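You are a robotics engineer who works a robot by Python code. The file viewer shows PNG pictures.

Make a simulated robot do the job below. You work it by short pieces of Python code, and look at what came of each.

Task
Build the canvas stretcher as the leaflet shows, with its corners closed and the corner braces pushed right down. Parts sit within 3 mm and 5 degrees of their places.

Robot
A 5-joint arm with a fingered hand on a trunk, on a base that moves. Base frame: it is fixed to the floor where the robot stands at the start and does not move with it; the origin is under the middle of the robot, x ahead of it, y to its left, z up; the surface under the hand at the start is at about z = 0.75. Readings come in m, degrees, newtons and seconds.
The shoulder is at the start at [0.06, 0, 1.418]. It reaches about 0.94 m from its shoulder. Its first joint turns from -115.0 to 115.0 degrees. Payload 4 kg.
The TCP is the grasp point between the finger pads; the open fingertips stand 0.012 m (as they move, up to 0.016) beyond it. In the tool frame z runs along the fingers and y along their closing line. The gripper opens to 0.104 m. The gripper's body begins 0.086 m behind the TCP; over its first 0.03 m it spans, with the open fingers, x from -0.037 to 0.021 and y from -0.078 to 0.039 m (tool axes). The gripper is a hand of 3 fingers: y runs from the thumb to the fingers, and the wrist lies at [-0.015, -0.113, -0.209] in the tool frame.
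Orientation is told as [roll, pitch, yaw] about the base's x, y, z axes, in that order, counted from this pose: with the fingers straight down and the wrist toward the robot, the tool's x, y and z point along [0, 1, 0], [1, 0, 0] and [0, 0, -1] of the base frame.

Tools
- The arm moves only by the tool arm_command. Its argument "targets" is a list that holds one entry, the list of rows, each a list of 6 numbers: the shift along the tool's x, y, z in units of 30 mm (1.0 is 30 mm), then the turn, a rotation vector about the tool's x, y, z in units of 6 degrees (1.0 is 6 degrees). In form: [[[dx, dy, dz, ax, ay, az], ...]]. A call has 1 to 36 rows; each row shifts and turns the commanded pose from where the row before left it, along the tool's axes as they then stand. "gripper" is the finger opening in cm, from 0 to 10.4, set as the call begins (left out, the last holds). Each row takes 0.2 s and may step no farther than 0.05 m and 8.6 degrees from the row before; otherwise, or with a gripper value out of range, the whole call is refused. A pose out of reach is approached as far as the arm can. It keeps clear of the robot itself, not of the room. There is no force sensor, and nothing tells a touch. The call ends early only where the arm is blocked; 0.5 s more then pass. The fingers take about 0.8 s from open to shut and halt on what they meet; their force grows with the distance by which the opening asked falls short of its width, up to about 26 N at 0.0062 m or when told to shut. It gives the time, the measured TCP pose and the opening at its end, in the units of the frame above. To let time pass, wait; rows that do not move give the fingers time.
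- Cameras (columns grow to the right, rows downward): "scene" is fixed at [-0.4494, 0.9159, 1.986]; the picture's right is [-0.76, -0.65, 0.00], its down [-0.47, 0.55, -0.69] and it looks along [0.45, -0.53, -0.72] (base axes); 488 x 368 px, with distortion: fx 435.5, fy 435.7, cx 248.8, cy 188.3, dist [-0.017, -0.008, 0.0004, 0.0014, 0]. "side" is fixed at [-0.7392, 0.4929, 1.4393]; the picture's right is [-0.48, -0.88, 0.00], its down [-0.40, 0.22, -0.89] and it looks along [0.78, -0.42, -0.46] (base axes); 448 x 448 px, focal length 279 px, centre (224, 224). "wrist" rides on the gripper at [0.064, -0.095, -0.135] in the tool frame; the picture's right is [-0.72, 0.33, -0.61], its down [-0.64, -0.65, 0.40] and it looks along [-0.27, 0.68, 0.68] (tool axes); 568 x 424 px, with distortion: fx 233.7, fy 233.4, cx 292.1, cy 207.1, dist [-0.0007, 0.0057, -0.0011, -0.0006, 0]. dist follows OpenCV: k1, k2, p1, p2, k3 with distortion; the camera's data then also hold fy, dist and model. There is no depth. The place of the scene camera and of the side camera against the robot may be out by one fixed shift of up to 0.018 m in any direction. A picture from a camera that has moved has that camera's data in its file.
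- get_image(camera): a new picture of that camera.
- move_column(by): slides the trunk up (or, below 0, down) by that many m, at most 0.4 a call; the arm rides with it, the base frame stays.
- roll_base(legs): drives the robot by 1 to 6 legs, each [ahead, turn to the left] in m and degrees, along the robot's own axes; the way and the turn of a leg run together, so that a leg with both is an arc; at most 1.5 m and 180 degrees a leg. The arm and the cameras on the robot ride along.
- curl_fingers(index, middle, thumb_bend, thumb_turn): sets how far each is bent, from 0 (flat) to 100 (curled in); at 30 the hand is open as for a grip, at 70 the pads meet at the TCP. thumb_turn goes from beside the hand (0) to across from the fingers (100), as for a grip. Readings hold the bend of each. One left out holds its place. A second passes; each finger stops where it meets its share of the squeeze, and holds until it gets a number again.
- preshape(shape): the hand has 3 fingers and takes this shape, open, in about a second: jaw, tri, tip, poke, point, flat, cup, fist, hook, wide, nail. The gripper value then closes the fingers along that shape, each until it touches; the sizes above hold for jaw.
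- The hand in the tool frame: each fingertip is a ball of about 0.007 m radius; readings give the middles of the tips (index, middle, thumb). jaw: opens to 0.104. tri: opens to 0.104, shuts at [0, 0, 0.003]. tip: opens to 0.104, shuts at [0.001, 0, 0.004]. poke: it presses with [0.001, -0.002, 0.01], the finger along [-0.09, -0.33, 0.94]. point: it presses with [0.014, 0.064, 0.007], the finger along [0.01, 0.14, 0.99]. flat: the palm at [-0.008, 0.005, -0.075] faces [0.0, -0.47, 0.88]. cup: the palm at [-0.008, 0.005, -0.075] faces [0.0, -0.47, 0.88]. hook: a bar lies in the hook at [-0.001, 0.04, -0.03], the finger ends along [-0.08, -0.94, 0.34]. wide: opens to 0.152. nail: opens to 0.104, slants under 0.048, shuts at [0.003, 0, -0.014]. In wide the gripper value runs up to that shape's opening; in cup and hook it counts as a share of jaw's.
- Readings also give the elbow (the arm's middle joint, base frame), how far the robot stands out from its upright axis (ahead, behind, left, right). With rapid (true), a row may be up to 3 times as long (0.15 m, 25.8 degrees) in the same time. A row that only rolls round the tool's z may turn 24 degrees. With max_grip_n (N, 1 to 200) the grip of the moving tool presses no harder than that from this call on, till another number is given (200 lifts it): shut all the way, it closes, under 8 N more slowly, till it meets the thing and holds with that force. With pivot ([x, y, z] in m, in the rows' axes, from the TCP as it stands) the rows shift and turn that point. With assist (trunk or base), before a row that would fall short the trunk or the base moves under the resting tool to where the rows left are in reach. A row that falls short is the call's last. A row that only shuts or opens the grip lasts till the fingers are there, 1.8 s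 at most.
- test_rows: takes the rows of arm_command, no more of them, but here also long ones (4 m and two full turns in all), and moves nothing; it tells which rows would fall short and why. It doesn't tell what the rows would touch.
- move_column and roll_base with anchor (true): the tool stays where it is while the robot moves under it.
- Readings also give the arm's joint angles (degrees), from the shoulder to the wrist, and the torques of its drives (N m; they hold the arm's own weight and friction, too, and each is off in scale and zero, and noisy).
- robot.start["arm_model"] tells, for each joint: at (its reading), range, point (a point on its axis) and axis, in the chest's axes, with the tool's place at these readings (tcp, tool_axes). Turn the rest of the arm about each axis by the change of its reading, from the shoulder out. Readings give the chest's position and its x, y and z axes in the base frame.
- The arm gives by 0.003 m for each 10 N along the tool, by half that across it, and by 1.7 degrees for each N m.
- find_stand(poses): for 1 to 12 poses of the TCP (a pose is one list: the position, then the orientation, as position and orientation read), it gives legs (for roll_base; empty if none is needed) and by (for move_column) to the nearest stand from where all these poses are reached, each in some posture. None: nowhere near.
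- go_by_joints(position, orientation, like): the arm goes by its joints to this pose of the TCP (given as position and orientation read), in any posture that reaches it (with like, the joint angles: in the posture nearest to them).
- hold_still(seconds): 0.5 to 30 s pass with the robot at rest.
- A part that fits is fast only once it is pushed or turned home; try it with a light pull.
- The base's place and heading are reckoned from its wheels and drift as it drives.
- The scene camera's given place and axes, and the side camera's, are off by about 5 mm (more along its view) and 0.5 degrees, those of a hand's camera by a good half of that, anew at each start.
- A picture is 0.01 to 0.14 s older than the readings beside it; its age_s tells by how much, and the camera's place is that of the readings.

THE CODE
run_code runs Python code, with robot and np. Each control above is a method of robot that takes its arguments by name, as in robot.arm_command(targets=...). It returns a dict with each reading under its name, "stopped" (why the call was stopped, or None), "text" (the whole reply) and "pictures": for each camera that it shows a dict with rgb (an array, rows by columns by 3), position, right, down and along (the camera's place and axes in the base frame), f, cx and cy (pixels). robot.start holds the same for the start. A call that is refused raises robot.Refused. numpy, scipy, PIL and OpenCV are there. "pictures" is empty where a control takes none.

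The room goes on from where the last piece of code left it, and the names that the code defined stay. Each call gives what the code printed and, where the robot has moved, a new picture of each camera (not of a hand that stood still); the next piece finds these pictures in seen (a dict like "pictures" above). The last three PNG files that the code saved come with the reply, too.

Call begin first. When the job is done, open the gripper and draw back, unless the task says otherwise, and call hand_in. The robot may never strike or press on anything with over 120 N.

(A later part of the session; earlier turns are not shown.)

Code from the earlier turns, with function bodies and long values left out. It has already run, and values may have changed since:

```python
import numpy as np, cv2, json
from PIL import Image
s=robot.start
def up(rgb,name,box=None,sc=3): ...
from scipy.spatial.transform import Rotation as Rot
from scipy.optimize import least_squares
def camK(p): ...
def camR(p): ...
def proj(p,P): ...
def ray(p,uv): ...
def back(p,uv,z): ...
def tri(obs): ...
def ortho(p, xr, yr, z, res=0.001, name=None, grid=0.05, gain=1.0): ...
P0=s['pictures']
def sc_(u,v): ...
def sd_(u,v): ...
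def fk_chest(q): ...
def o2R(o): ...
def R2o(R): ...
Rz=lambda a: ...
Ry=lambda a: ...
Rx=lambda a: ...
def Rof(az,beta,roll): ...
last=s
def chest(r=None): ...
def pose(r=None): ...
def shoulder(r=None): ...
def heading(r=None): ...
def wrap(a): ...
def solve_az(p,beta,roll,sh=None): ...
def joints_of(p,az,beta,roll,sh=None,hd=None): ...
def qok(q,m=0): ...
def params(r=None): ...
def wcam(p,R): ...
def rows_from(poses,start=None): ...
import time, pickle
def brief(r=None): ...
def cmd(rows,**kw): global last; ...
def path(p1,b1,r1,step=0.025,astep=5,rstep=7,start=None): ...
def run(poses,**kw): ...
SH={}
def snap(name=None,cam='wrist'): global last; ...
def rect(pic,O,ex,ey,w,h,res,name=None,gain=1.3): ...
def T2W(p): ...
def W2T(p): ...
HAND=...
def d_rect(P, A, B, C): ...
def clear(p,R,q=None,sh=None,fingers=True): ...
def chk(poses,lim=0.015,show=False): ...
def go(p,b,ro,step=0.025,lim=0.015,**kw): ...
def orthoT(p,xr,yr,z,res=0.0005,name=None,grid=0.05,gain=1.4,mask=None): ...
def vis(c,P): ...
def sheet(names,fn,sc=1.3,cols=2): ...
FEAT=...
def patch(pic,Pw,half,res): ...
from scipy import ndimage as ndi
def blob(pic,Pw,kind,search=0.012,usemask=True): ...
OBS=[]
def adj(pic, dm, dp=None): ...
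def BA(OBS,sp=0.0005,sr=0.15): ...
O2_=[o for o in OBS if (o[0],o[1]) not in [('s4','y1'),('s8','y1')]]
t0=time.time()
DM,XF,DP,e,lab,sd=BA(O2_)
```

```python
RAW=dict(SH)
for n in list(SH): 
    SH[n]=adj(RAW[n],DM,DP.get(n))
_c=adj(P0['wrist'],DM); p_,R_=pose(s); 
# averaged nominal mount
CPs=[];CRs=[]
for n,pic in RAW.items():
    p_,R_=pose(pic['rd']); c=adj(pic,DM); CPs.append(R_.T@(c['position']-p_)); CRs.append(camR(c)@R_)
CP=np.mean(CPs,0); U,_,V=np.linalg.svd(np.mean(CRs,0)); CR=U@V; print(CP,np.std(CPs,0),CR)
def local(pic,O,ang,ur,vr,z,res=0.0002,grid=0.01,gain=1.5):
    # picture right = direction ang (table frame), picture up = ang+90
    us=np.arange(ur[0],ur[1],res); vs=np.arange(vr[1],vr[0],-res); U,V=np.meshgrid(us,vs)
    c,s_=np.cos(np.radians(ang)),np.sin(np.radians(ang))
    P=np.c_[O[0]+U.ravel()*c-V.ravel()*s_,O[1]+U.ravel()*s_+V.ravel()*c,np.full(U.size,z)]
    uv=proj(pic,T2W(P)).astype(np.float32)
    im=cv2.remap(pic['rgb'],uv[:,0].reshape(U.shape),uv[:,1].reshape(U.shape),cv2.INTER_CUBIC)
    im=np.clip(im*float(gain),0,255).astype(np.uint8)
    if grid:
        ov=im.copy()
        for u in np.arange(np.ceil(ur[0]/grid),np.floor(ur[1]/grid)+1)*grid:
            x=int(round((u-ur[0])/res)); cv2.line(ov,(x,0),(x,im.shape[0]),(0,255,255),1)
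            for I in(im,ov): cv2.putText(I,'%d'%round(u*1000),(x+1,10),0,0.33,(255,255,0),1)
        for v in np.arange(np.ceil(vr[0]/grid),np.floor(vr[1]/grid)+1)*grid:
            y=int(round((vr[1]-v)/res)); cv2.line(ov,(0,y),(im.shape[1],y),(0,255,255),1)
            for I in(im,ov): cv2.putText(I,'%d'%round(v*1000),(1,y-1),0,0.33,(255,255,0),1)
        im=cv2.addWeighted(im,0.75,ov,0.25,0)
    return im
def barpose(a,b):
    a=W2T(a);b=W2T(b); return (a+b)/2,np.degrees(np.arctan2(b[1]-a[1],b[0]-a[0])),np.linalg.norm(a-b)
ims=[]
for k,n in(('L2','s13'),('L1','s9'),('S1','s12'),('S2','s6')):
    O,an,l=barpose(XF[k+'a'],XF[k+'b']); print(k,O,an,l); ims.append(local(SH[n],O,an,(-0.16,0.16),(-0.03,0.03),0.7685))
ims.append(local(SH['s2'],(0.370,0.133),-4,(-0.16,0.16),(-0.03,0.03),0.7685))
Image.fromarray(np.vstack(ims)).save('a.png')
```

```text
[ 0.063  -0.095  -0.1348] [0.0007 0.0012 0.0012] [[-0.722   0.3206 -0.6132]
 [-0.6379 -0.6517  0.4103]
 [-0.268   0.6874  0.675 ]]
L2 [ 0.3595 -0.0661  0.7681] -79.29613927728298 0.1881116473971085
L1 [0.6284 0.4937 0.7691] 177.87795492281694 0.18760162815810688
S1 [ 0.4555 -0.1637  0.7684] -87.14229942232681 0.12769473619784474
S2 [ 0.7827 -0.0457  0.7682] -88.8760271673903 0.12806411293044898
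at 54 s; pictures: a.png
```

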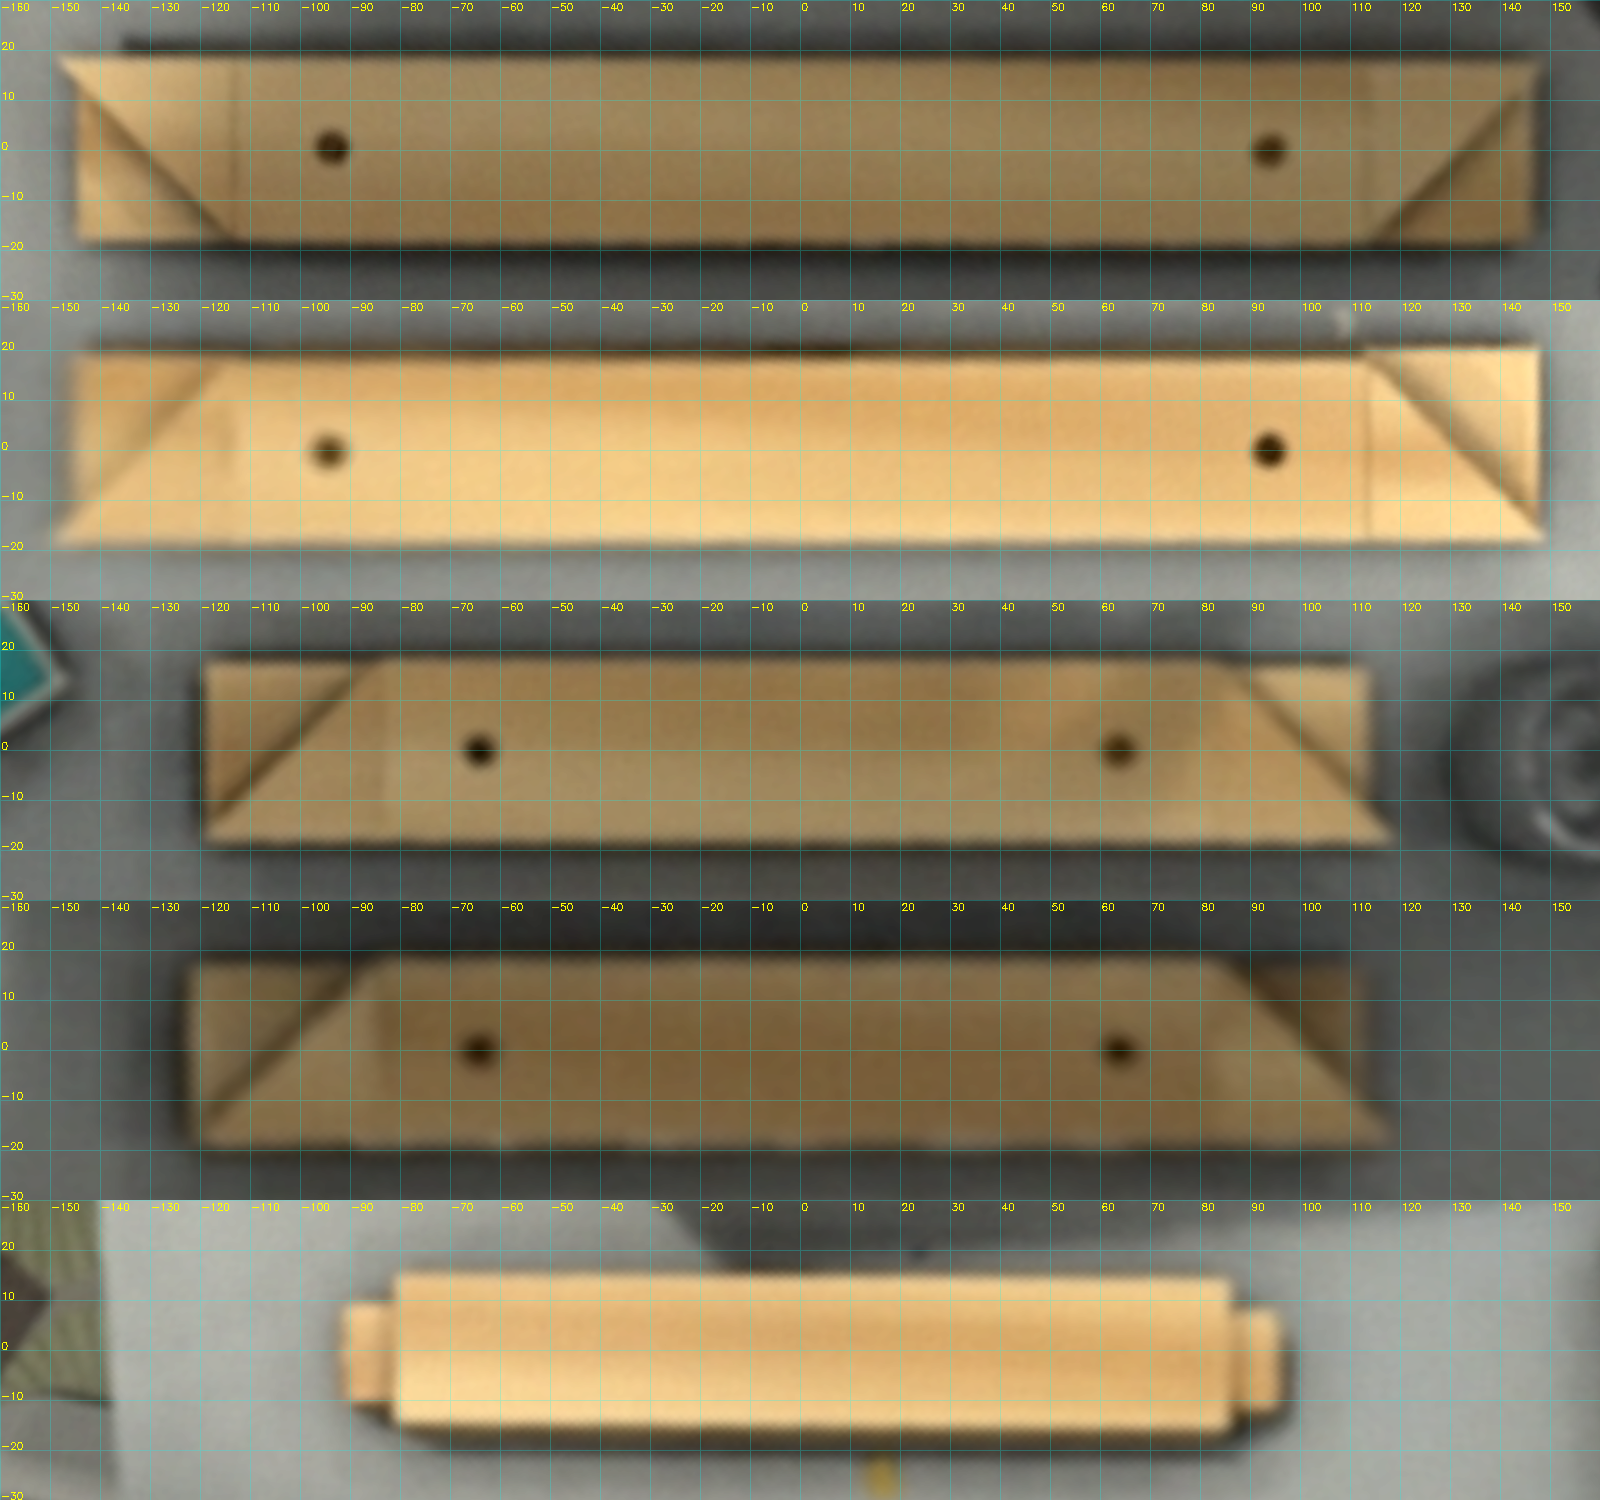

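```python
for n,pic in RAW.items():
    rd=pic['rd']; p_,R_=pose(rd); c=SH[n]; Rt=camR(c).T@CR; pt=c['position']-Rt@CP
    c0=adj(pic,DM); Rc=camR(c0).T@CR; pc=c0['position']-Rc@CP
    cc,A=chest(rd); pf,Rf,_=fk_chest(np.array(rd['joint angles'])); pf=cc+A@pf; Rf=A@Rf
    ang=lambda R:np.round(np.degrees(Rot.from_matrix(R@Rt.T).as_rotvec()),2)
    print(n,'read',np.round((p_-pt)*1000,1),ang(R_),'cam',np.round((pc-pt)*1000,1),ang(Rc),'fk',np.round((pf-pt)*1000,1),ang(Rf))
a=orthoT(SH['s6'],(0.68,0.88),(-0.4,0.65),0.7505,0.0007,None,0.02,1.8); b=orthoT(SH['s7'],(0.68,0.88),(-0.4,0.65),0.7505,0.0007,None,0.02,1.8); c=orthoT(SH['s5'],(0.68,0.88),(-0.4,0.65),0.7505,0.0007,None,0.02,1.8); d=orthoT(SH['s9'],(0.68,0.88),(-0.4,0.65),0.7505,0.0007,None,0.02,1.8)
Image.fromarray(np.vstack([a,b,c,d])).save('a.png')
up(np.clip(P0['side']['rgb']*1.6,0,255).astype(np.uint8),'b.png',(0,200,340,448),4)
up(np.clip(P0['scene']['rgb']*1.8,0,255).astype(np.uint8),'c.png',(140,120,420,368),5)
```

```text
l1 read [-0.4  1.6 -0.1] [-0.    0.02  0.  ] cam [ 0.4 -0.3  0.1] [-0.13 -0.1  -0.  ] fk [-1.8  0.5 -0.6] [ 0.02 -0.05  0.  ]
l2 read [ 0.8 -0.5 -0.1] [0.02 0.09 0.1 ] cam [-0.1 -0.2  0.1] [-0.05  0.02  0.03] fk [ 0.1  0.8 -0.6] [-0.04  0.01  0.08]
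l3 read [-1.4  1.  -0.5] [-0.06  0.07 -0.08] cam [ 0.  -0.2  0.1] [ 0.01 -0.    0.02] fk [-0.   1.1 -0.9] [0.01 0.06 0.08]
s1 read [-1.2  0.4 -0.8] [ 0.07  0.09 -0.06] cam [0.2 0.3 0.2] [ 0.11 -0.11 -0.02] fk [-0.5 -0.2 -0.6] [ 0.1  -0.02 -0.01]
s2 read [0.1 0.  2. ] [ 0.14  0.13 -0.02] cam [-0.1  0.5 -0.2] [0.14 0.14 0.01] fk [ 0.6 -0.5  0.7] [ 0.12  0.12 -0.02]
s3 read [ 0.9 -0.3 -1. ] [ 0.07 -0.02 -0.07] cam [ 0.1 -0.2  0.4] [-0.01  0.02 -0.05] fk [-0.7  0.5 -0.8] [-0.02  0.04  0.03]
s4 read [ 1.8  2.6 -0.8] [ 0.08  0.04 -0.05] cam [-0.2  0.1  0.6] [-0.03  0.03  0.  ] fk [-0.5  0.4 -0.6] [ 0.07  0.04 -0.04]
s5 read [-0.2  0.9 -0.7] [ 0.13 -0.01 -0.05] cam [-0.1  0.2 -1.1] [ 0.09  0.12 -0.03] fk [-1.4  0.9 -0.4] [ 0.02 -0.03 -0.03]
s6 read [-0.2  0.2 -0.1] [0.05 0.04 0.01] cam [0.2 0.3 0.2] [ 0.05 -0.07 -0.05] fk [-1.3  1.1 -0.2] [ 0.01 -0.    0.05]
s7 read [-0.4  0.1  0.3] [-0.09  0.01  0.11] cam [ 0.5  0.  -0.2] [-0.05 -0.11 -0.04] fk [-2.5  0.3 -0.9] [-0.07 -0.01  0.07]
s8 read [ 0.3 -1.1 -0.9] [-0.07  0.02  0.04] cam [-0.2 -0.4  1.1] [0.03 0.09 0.1 ] fk [-1.6  1.  -0.7] [ 0.04  0.03 -0.02]
s9 read [1.3 0.2 0.4] [-0.12  0.15  0.06] cam [-0.1 -0.2 -0.6] [-0.06  0.02 -0.01] fk [-0.1  0.5  0.1] [0.04 0.04 0.06]
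s10 read [ 0.5  0.2 -1.1] [ 0.1  -0.02  0.03] cam [-0.2  0.2 -0. ] [ 0.07  0.   -0.02] fk [-0.8  1.3 -0.4] [0.09 0.06 0.05]
s11 read [-0.1 -0.2  1.4] [-0.08 -0.16  0.09] cam [-0.1  0.2 -0.3] [-0.09 -0.    0.04] fk [1.8 0.9 0.8] [-0.01 -0.03 -0.07]
s12 read [-1.3  1.9 -0.3] [-0.1   0.08  0.09] cam [ 0.   0.1 -0.7] [-0.04 -0.01 -0.02] fk [0.  1.6 1.6] [-0.07 -0.03  0.09]
s13 read [0.7 1.2 2.1] [ 0.09 -0.08 -0.09] cam [ 0.4 -0.  -0.3] [-0.02 -0.08 -0.02] fk [1.1 0.6 1.7] [ 0.   -0.1  -0.02]
s14 read [-0.3  0.   0.6] [-0.02 -0.08 -0.06] cam [-0.  -0.6  0. ] [-0.05  0.01 -0.06] fk [-0.1  0.3  0.7] [-0.01 -0.08 -0.12]
s15 read [-0.3  1.2  0. ] [ 0.1  -0.05 -0.03] cam [-0.7  0.4  0.7] [ 0.01 -0.1  -0.04] fk [-0.6  0.9  0.6] [ 0.07 -0.06  0.09]
s0 read [ 0.2 -0.6 -1.8] [-0.07  0.03  0.  ] cam [-0.2 -0.1 -0. ] [-0.04  0.02  0.  ] fk [-0.7  0.3 -1.3] [-0.04 -0.06  0.09]
at 54 s; pictures: a.png, b.png, c.png
```

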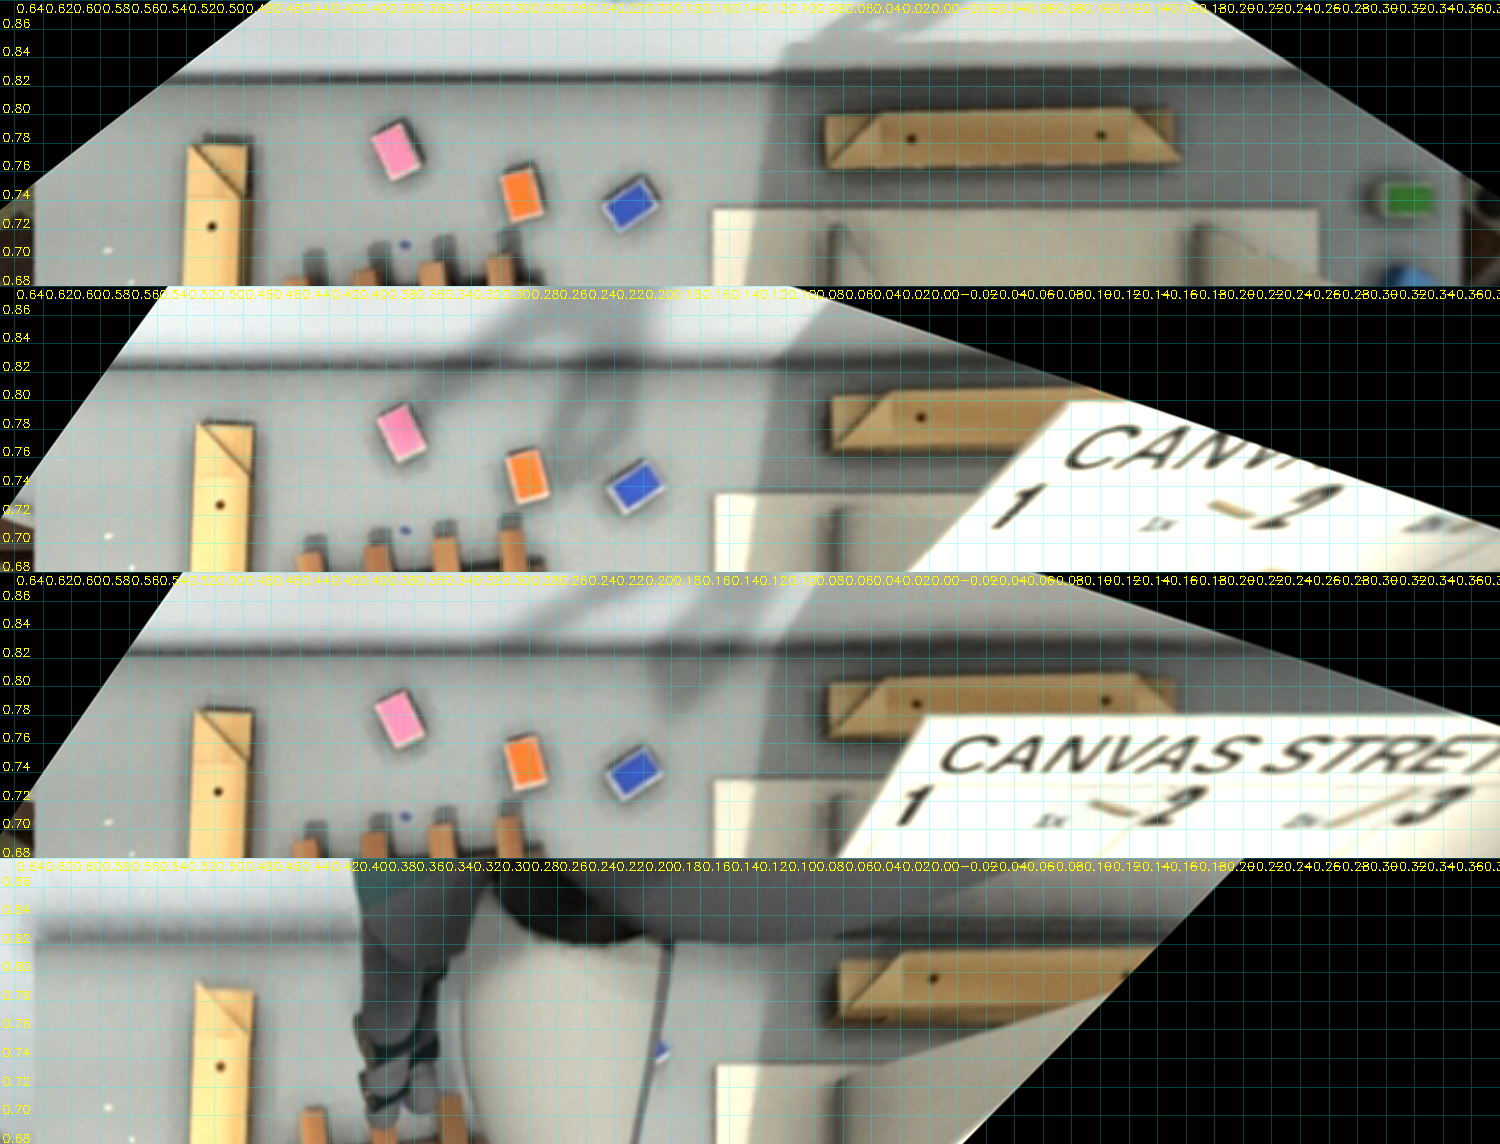

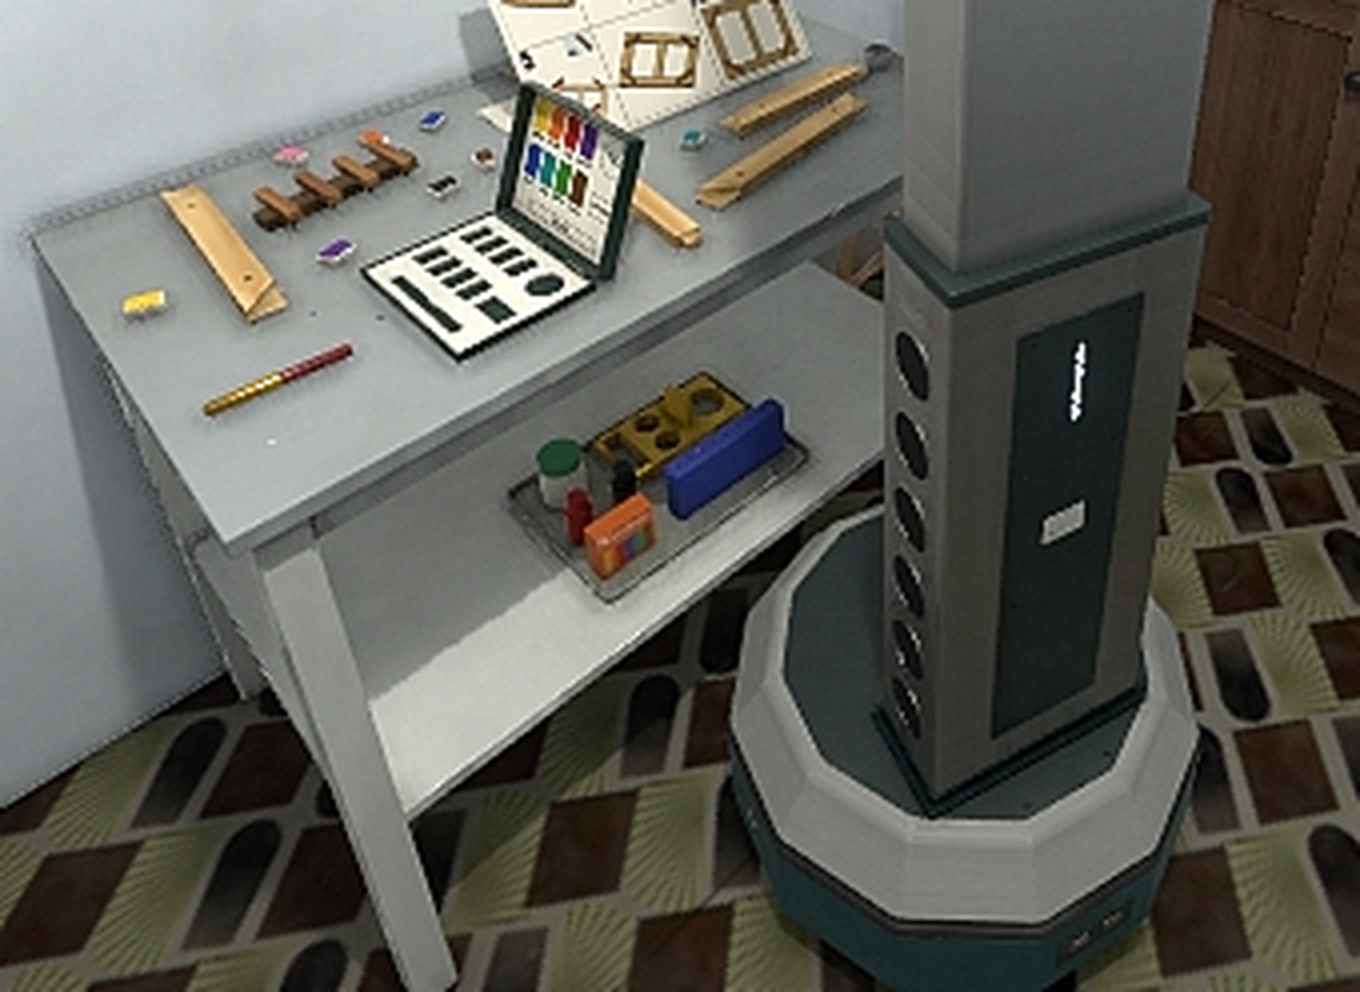

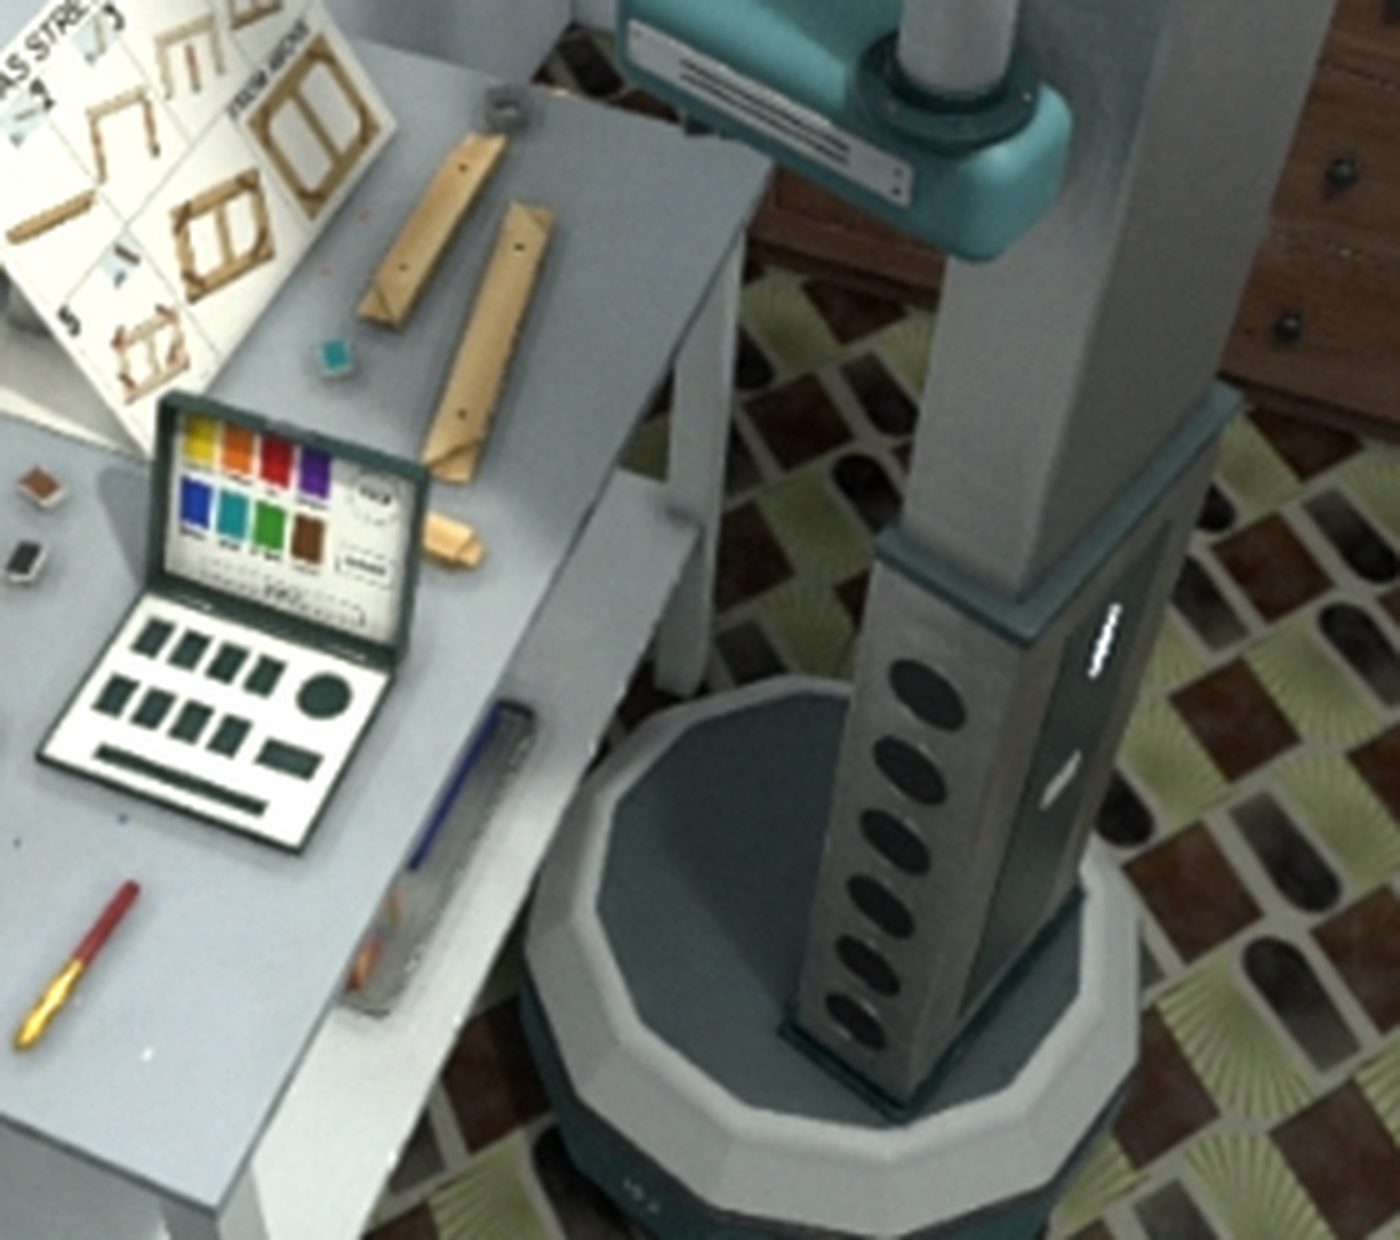

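```python
def fitcam(pic,obs,sp=0.012,sr=0.5):
    X=np.array([o[0] for o in obs]);U=np.array([o[1] for o in obs])
    def f(x): return np.r_[((proj(adj(pic,x),X)-U)/0.3).ravel(),x[:3]/sp,x[3:]/np.radians(sr)]
    sol=least_squares(f,np.zeros(6),loss='soft_l1',f_scale=2,x_scale=0.001); return sol.x,np.round(proj(adj(pic,sol.x),X)-U,1)
FIX={}
for nm in('scene','side'):
    pic=P0[nm]; c=pic
    # first shift by the known 6 mm height error
    c=dict(pic); c['position']=pic['position']+np.array([0.005,0.002,-0.006])
    for it in range(2):
        obs=[];ks=[]
        for k,P in XF.items():
            if FEAT[k][1] in('hole','pan'):
                try: b=blob(c,P,FEAT[k][1],0.012,False)
                except Exception as ex_: b=None
                if b is not None: obs.append((P,b[0])); ks.append(k)
        x,e=fitcam(pic,obs); c=adj(pic,x)
    FIX[nm]=x; print(nm,x[:3]*1000,np.degrees(x[3:]),dict(zip(ks,e.tolist())))
S=adj(P0['scene'],FIX['scene']); D_=adj(P0['side'],FIX['side'])
sc_=lambda u,v:(140+u/5-0.4,120+v/5-0.4); sd_=lambda u,v:(u/4-0.375,200+v/4-0.375)
for k,a,b in [('tray FL',(375,1012),(612,600)),('tray FR',(535,712),(812,458)),('col rl',(897,1120),(935,815)),('col fl',(780,1030),(872,712)),('band rl',(1030,642),(950,305)),('band fl',(876,548),(886,232)),('band rr',(1243,400),(1210,212)),('tab FL',(215,1208),(228,545))]:
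    X,e=tri([(S,sc_(*a)),(D_,sd_(*b))]); print(k,X,W2T(X),e)
for k,cam,uv,z in [('leg FL foot',D_,sd_(455,985),0),('leg FR foot',S,sc_(690,695),0),('leg BL foot',D_,sd_(245,702),0),('wall floor',D_,sd_(10,803),0),('wall floor',D_,sd_(220,672),0),('dresser',S,sc_(1390,425),0.05),('dresser',S,sc_(760,255),0.05),('corner',S,sc_(572,22),0)]:
    print(k,W2T(back(cam,[uv],z)))
for z in (0.3,0.33,0.36): print(z,W2T(back(D_,[sd_(410,812),sd_(880,452)],z)),W2T(back(S,[sc_(700,530),sc_(370,1215)],z)))
```

```text
scene [ 0.2228  3.1639 -7.4645] [ 0.0149 -0.195  -0.1021] {'L1a': [0.0, 0.0], 'L1b': [0.0, 0.0], 'L2a': [0.1, 0.0], 'L2b': [-0.1, -0.1], 'S1b': [0.1, 0.1], 'blue': [-0.1, 0.1], 'orng': [-0.1, -0.1], 'pink': [0.0, -0.1], 'purple': [0.0, 0.0], 'yel': [0.0, 0.0]}
side [ 0.2264  1.1753 -7.9311] [ 0.0276 -0.1176 -0.271 ] {'L1b': [-0.0, 0.1], 'L2a': [0.0, -0.1], 'purple': [-0.0, -0.0]}
tray FL [0.2226 0.3626 0.2844] [0.3223 0.2777 0.2844] [array([ 0.1, -0.3]), array([-0.1,  0.2])]
tray FR [0.3139 0.0546 0.292 ] [ 0.3157 -0.0434  0.292 ] [array([-0.1,  0.4]), array([ 0.3, -0.3])]
col rl [-0.1536  0.1293  0.2316] [-0.107   0.1698  0.2316] [array([ 0.1, -0.3]), array([-0.2,  0.3])]
col fl [-0.04    0.1447  0.2652] [0.0058 0.15   0.2652] [array([ 0.1, -0.1]), array([-0. ,  0.1])]
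band rl [-0.1586  0.1319  0.9065] [-0.111   0.1739  0.9065] [array([-0.1,  0.2]), array([ 0.2, -0.2])]
band fl [-0.0436  0.1282  0.9024] [-0.0025  0.1354  0.9024] [array([ 0.1, -0.2]), array([-0.1,  0.1])]
band rr [-0.1614 -0.1267  0.9135] [-0.1922 -0.0717  0.9135] [array([-0.1,  0.1]), array([ 0.2, -0.1])]
tab FL [0.0257 0.6613 0.7431] [0.2256 0.6222 0.7431] [array([ 0.1, -0.3]), array([-0.2,  0.2])]
leg FL foot [[0.2385 0.572  0.    ]]
leg FR foot [[ 0.2489 -0.3164  0.    ]]
leg BL foot [[0.7605 0.6144 0.    ]]
wall floor [[0.8283 0.8692 0.    ]]
wall floor [[0.8336 0.6228 0.    ]]
dresser [[-0.3941 -0.975   0.05  ]]
dresser [[ 0.3956 -0.9566  0.05  ]]
corner [[ 0.8309 -1.3701 -0.    ]]
0.3 [[ 0.2443  0.5597  0.3   ]
 [ 0.2498 -0.1085  0.3   ]] [[ 0.2487 -0.3045  0.3   ]
 [ 0.246   0.44    0.3   ]]
0.33 [[ 0.2232  0.5634  0.33  ]
 [ 0.2285 -0.0873  0.33  ]] [[ 0.2416 -0.281   0.33  ]
 [ 0.2389  0.4502  0.33  ]]
0.36 [[ 0.2021  0.5671  0.36  ]
 [ 0.2073 -0.066   0.36  ]] [[ 0.2344 -0.2576  0.36  ]
 [ 0.2318  0.4604  0.36  ]]
at 54 s; pictures: none, as the robot has not moved
```

```python
def fitz(cam,uvs):
    def f(x):
        P=back(cam,uvs,x[0]); return np.hypot(P[:,0],P[:,1])-x[1]
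    r=least_squares(f,[0.2,0.25]); return r.x,r.fun
print('inner scene',fitz(S,[sc_(*u) for u in[(810,695),(700,715),(615,800),(597,910),(650,1025),(760,1110),(890,1130),(1010,1085),(1080,985)]]))
print('outer scene',fitz(S,[sc_(*u) for u in[(527,940),(585,1110),(720,1210),(1040,1185),(1138,1055)]]))
print('inner side',fitz(D_,[sd_(*u) for u in[(797,585),(782,675),(832,762),(920,818),(1030,820),(1115,770),(1155,685)]]))
print('outer side',fitz(D_,[sd_(*u) for u in[(730,715),(780,835),(900,918),(1050,922),(1165,850),(1200,730)]]))
def cur_cam():
    pic=snap(); return adj(pic,DM)
go(T2W([0.40,0.05,1.03]),160,0)
go(T2W([0.42,0.42,1.12]),170,0)
go(T2W([0.30,0.52,1.15]),170,0)
def overlay(nm,fn,half=70,sc=7,H=None):
    pic=adj(snap(cam=nm),FIX[nm]); p,R=pose(); c=proj(pic,[p+R@np.array([0,-0.06,-0.14])])[0]
    x0,y0=int(c[0]-half),int(c[1]-half)
    im=np.array(Image.fromarray(np.clip(pic['rgb']*1.5,0,255).astype(np.uint8)).crop((x0,y0,x0+2*half,y0+2*half)).resize((2*half*sc,)*2,Image.LANCZOS)); raw=im.copy()
    for cc,r in (H or HAND):
        P=p+R@np.array(cc); uv=proj(pic,[P])[0]; d=(P-pic['position'])@pic['along']
        cv2.circle(im,(int((uv[0]-x0+0.5)*sc),int((uv[1]-y0+0.5)*sc)),int(r/d*pic['f']*sc),(255,0,0),1)
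    Image.fromarray(im).save(fn)
overlay('scene','a.png',90,6); overlay('side','b.png',70,8)
```

```text
inner scene (array([0.2534, 0.2179]), array([-0.0051,  0.0043,  0.0027, -0.0004, -0.0037,  0.0002,  0.0011,  0.0008, -0.0001]))
outer scene (array([0.1829, 0.2817]), array([-0.002 ,  0.0024, -0.0006, -0.0015,  0.0017]))
inner side (array([0.2562, 0.2202]), array([-0.0027, -0.0004, -0.0048, -0.0004,  0.0012,  0.0026,  0.0046]))
outer side (array([0.1889, 0.2842]), array([-0.0011, -0.0029, -0.0018,  0.0006,  0.0062, -0.0009]))
t 56.5 p [0.3663, 0.1673, 1.0308] o [-0.1, 17.3, 26.6] w 0.1038 q [-26.3, 47.6, 0.0, 134.2, 0.0, -21.5, -0.3] base [0.0002, -0.0007, 0.2] chz 1.4189 stopped None
t 60.1 p [0.2752, 0.529, 1.1164] o [0.0, 27.1, 66.4] w 0.1038 q [-66.4, 53.8, 0.0, 83.0, 0.0, 33.2, -0.1] base [0.0002, -0.0007, 0.2] chz 1.419 stopped None
t 61.9 p [0.1274, 0.5863, 1.1491] o [0.0, 27.1, 81.7] w 0.1038 q [-81.9, 52.9, 0.0, 78.4, 0.0, 38.8, 0.1] base [0.0002, -0.0007, 0.2] chz 1.419 stopped None
at 62 s; pictures: scene, wrist, side, a.png, b.png
```

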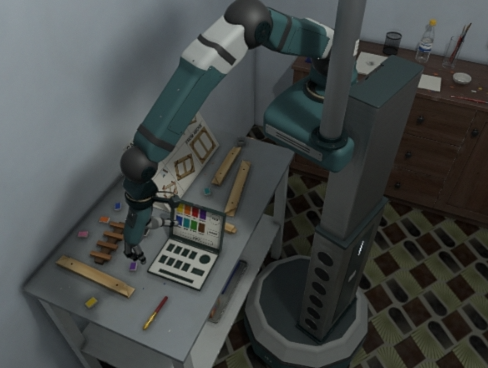

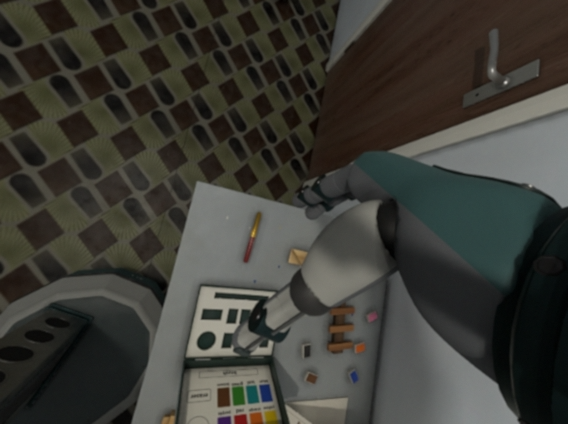

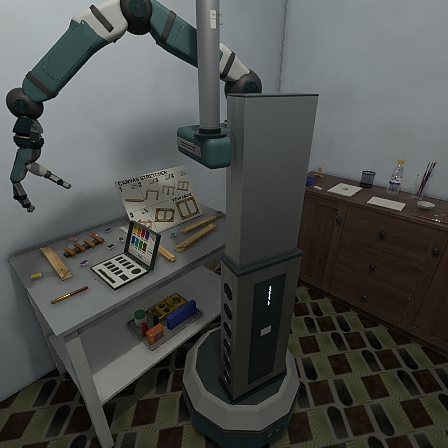

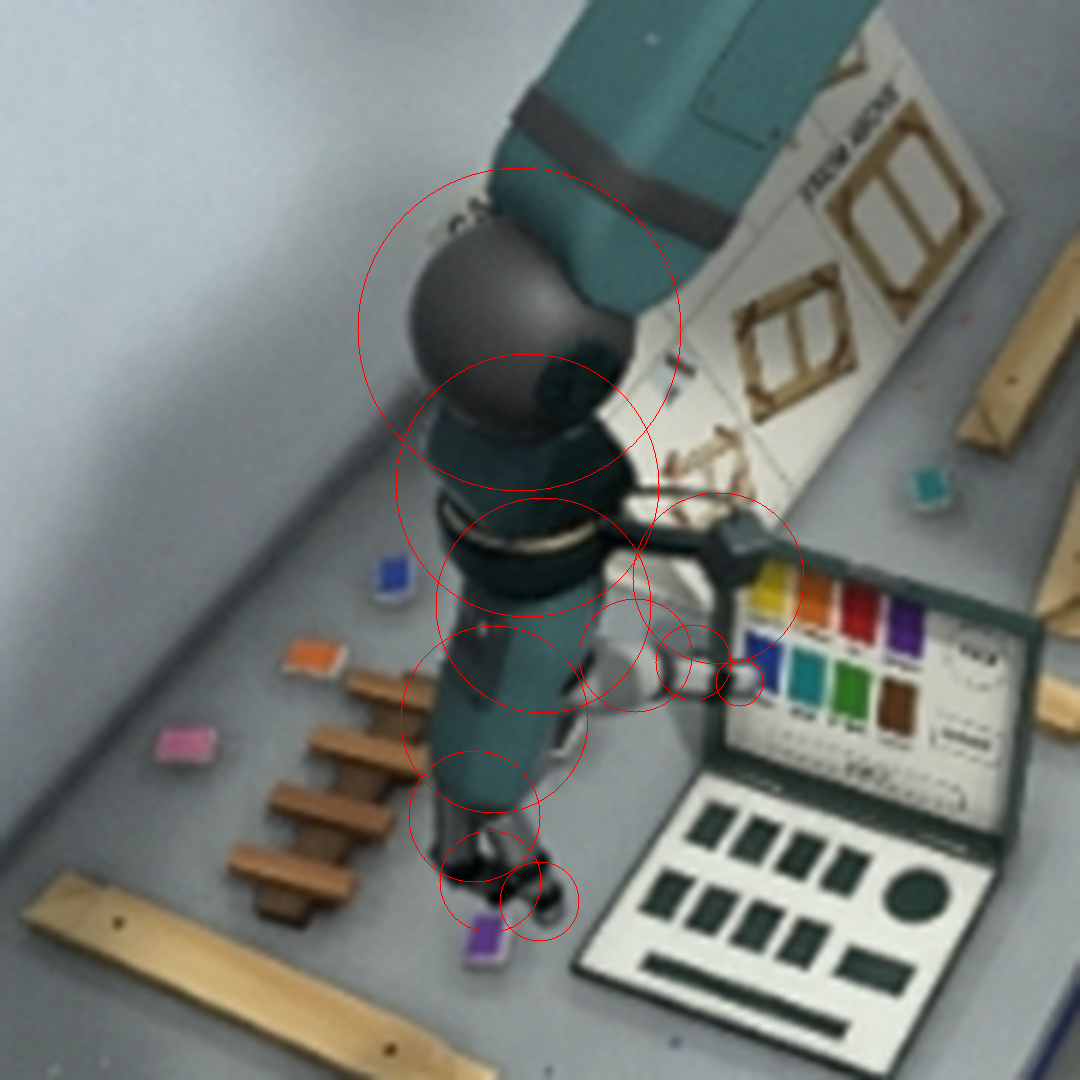

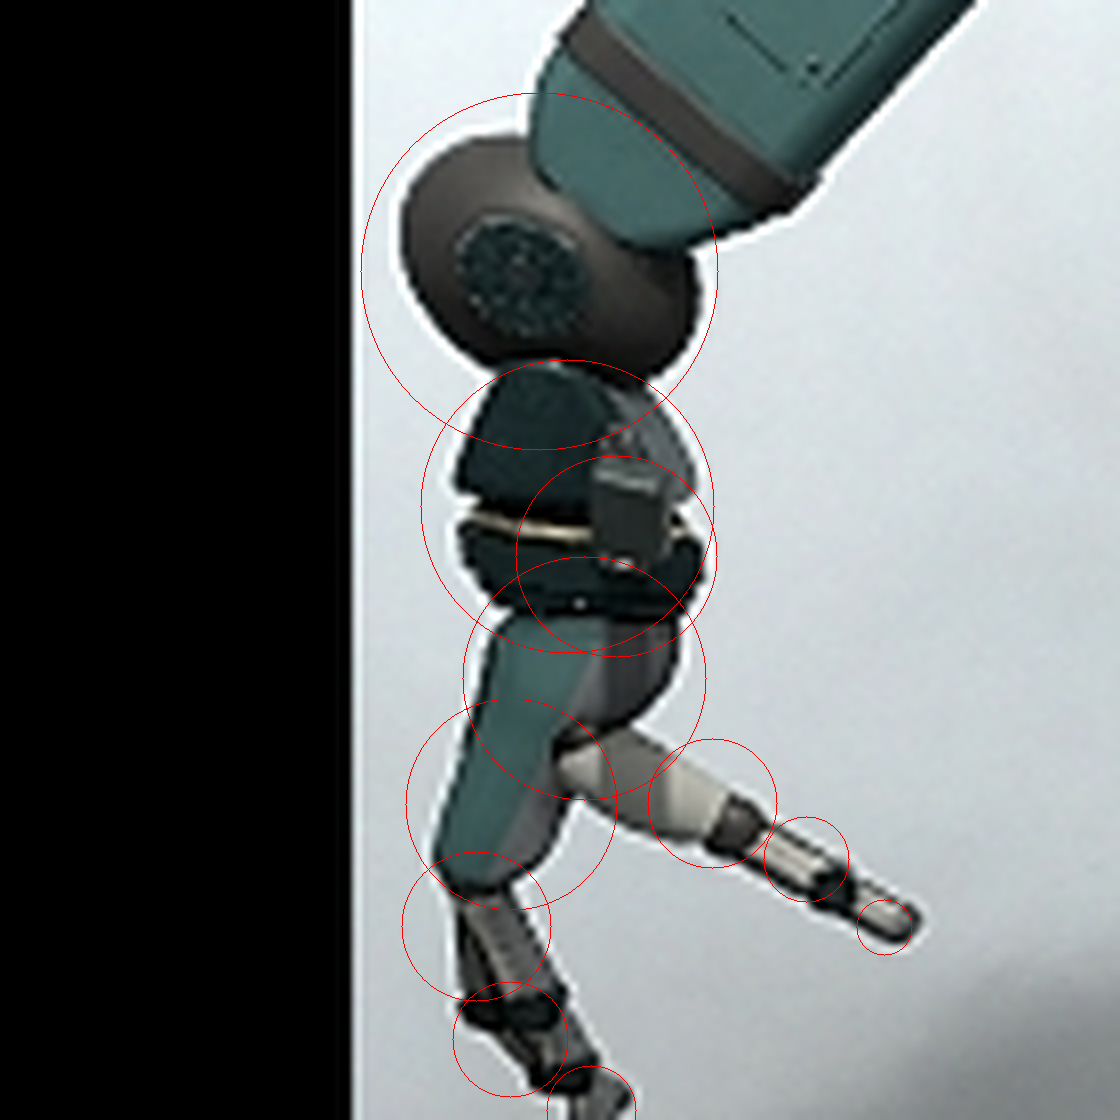

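```python
def curl(**kw):
    global last
    last=robot.curl_fingers(**kw); return last
def shape(nm):
    global last
    last=robot.preshape(shape=nm); return last
def grip(cm,n=1,**kw):
    return cmd([[0]*6]*n,gripper=float(cm),**kw)
def handview(half=45,sc=5):
    pic=adj(snap(cam='side'),FIX['side']); p,R=pose()
    # view on the tool's y-z plane
    ys=np.arange(0.13,-0.11,-0.0007); zs=np.arange(-0.16,0.04,0.0007); Y,Z=np.meshgrid(ys,zs)
    P=p+np.c_[np.zeros(Y.size),Y.ravel(),Z.ravel()]@R.T; uv=proj(pic,P).astype(np.float32)
    im=cv2.remap(pic['rgb'],uv[:,0].reshape(Y.shape),uv[:,1].reshape(Y.shape),cv2.INTER_CUBIC); im=np.clip(im*1.3,0,255).astype(np.uint8); ov=im.copy()
    for y in np.arange(-0.1,0.13,0.02): c=int((0.13-y)/0.0007); cv2.line(ov,(c,0),(c,999),(255,0,0) if abs(y)<1e-6 else (0,120,255),1)
    for z in np.arange(-0.16,0.04,0.02): c=int((z+0.16)/0.0007); cv2.line(ov,(0,c),(999,c),(255,0,0) if abs(z)<1e-6 else (0,120,255),1)
    return cv2.addWeighted(im,0.7,ov,0.3,0)
go(T2W([0.30,0.44,1.15]),165,10)
FK_={}; ims=[]
for b in (0,15,30,45,60,75,90,100):
    r=curl(index=b,middle=b,thumb_bend=0); print('f',b,r['bend'],r['fingertips']); FK_['f',b]=r['fingertips']
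    if b in(0,15,60,90): ims.append(handview())
curl(index=0,middle=0)
for b in (15,30,45,60,75,90,100):
    r=curl(thumb_bend=b); print('t',b,r['bend'],r['fingertips'][2]); FK_['t',b]=r['fingertips']
    if b in(60,100): ims.append(handview())
shape('jaw')
for g in (7,5,3.6,1.4):
    r=grip(g); print('g',g,r['gripper_width'],r['bend'],r['fingertips'])
    if g in(5,3.6,1.4): ims.append(handview())
for nm in('tri','tip','nail'):
    r=shape(nm); r=grip(3.6); print(nm,r['gripper_width'],r['bend'],r['fingertips']); ims.append(handview())
shape('jaw')
Image.fromarray(np.vstack([np.hstack(ims[i:i+4]) for i in(0,4,8)])).save('a.png')
```

```text
t 63.1 p [0.1514, 0.5125, 1.151] o [2.8, 21.7, 69.1] w 0.1038 q [-77.6, 40.6, 0.0, 103.4, 0.0, 20.5, 9.9] base [0.0002, -0.0007, 0.2] chz 1.4189 stopped None
f 0 [16.0, 6.0, 2.0, 97.0] [[0.0108, 0.0768, -0.0065], [-0.0113, 0.0995, -0.0146], [-0.0012, -0.0769, -0.0073]]
f 15 [15.0, 15.0, 2.0, 97.0] [[0.008, 0.0802, -0.0099], [-0.0108, 0.084, -0.0033], [-0.0012, -0.0769, -0.0073]]
f 30 [29.0, 29.0, 2.0, 97.0] [[0.0062, 0.0606, 0.0014], [-0.0114, 0.0616, 0.0036], [-0.0012, -0.0769, -0.0073]]
f 45 [43.0, 45.0, 2.0, 97.0] [[0.0056, 0.042, 0.0033], [-0.0111, 0.0404, 0.0036], [-0.0012, -0.0769, -0.0073]]
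f 60 [60.0, 60.0, 2.0, 97.0] [[0.006, 0.0214, 0.0039], [-0.0111, 0.0215, 0.0039], [-0.0012, -0.0769, -0.0073]]
f 75 [75.0, 75.0, 2.0, 97.0] [[0.0049, -0.0025, -0.0033], [-0.0105, -0.0033, -0.0054], [-0.0012, -0.0769, -0.0073]]
f 90 [83.0, 86.0, 2.0, 97.0] [[0.0041, -0.016, -0.0201], [-0.0088, -0.0163, -0.0295], [-0.0012, -0.0769, -0.0073]]
f 100 [92.0, 98.0, 2.0, 97.0] [[0.0044, -0.0162, -0.0439], [-0.0092, -0.0112, -0.0543], [-0.0012, -0.0769, -0.0073]]
t 15 [22.0, 28.0, 5.0, 100.0] [-0.0024, -0.0715, -0.0042]
t 30 [1.0, 10.0, 31.0, 98.0] [0.0002, -0.0595, 0.002]
t 45 [0.0, 0.0, 32.0, 100.0] [0.0016, -0.0516, 0.0036]
t 60 [0.0, 0.0, 32.0, 100.0] [0.0031, -0.0376, 0.0062]
t 75 [0.0, 0.0, 33.0, 100.0] [0.0077, -0.0145, 0.0057]
t 90 [0.0, 0.0, 78.0, 79.0] [0.0079, 0.0054, -0.0006]
t 100 [0.0, 0.0, 100.0, 78.0] [0.0086, 0.0347, -0.0272]
g 7 0.0682 [44.0, 42.0, 44.0, 99.0] [[0.0059, 0.0416, 0.0037], [-0.0108, 0.0437, 0.0031], [-0.0001, -0.0417, 0.0035]]
g 5 0.0502 [51.0, 51.0, 51.0, 100.0] [[0.0063, 0.0318, 0.0032], [-0.0109, 0.032, 0.0043], [0.0005, -0.0331, 0.0025]]
g 3.6 0.0355 [57.0, 56.0, 56.0, 100.0] [[0.0058, 0.0238, 0.0048], [-0.0102, 0.0253, 0.0041], [-0.0006, -0.0246, 0.0032]]
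g 1.4 0.013 [65.0, 64.0, 65.0, 100.0] [[0.0055, 0.0141, 0.0039], [-0.0106, 0.0138, 0.0045], [0.0006, -0.0139, 0.0031]]
tri 0.0341 [59.0, 58.0, 57.0, 100.0] [[0.0082, 0.0218, 0.003], [-0.0084, 0.0231, 0.0034], [0.001, -0.0226, 0.002]]
tip 0.0319 [62.0, 94.0, 58.0, 100.0] [[0.0011, 0.0189, 0.0034], [-0.009, -0.004, -0.0484], [0.0012, -0.0217, 0.0015]]
nail 0.0352 [68.0, 93.0, 48.0, 100.0] [[0.0027, 0.0246, -0.0144], [-0.0088, -0.0033, -0.0473], [0.0018, -0.0251, -0.0154]]
at 97 s; pictures: scene, wrist, side, a.png
```

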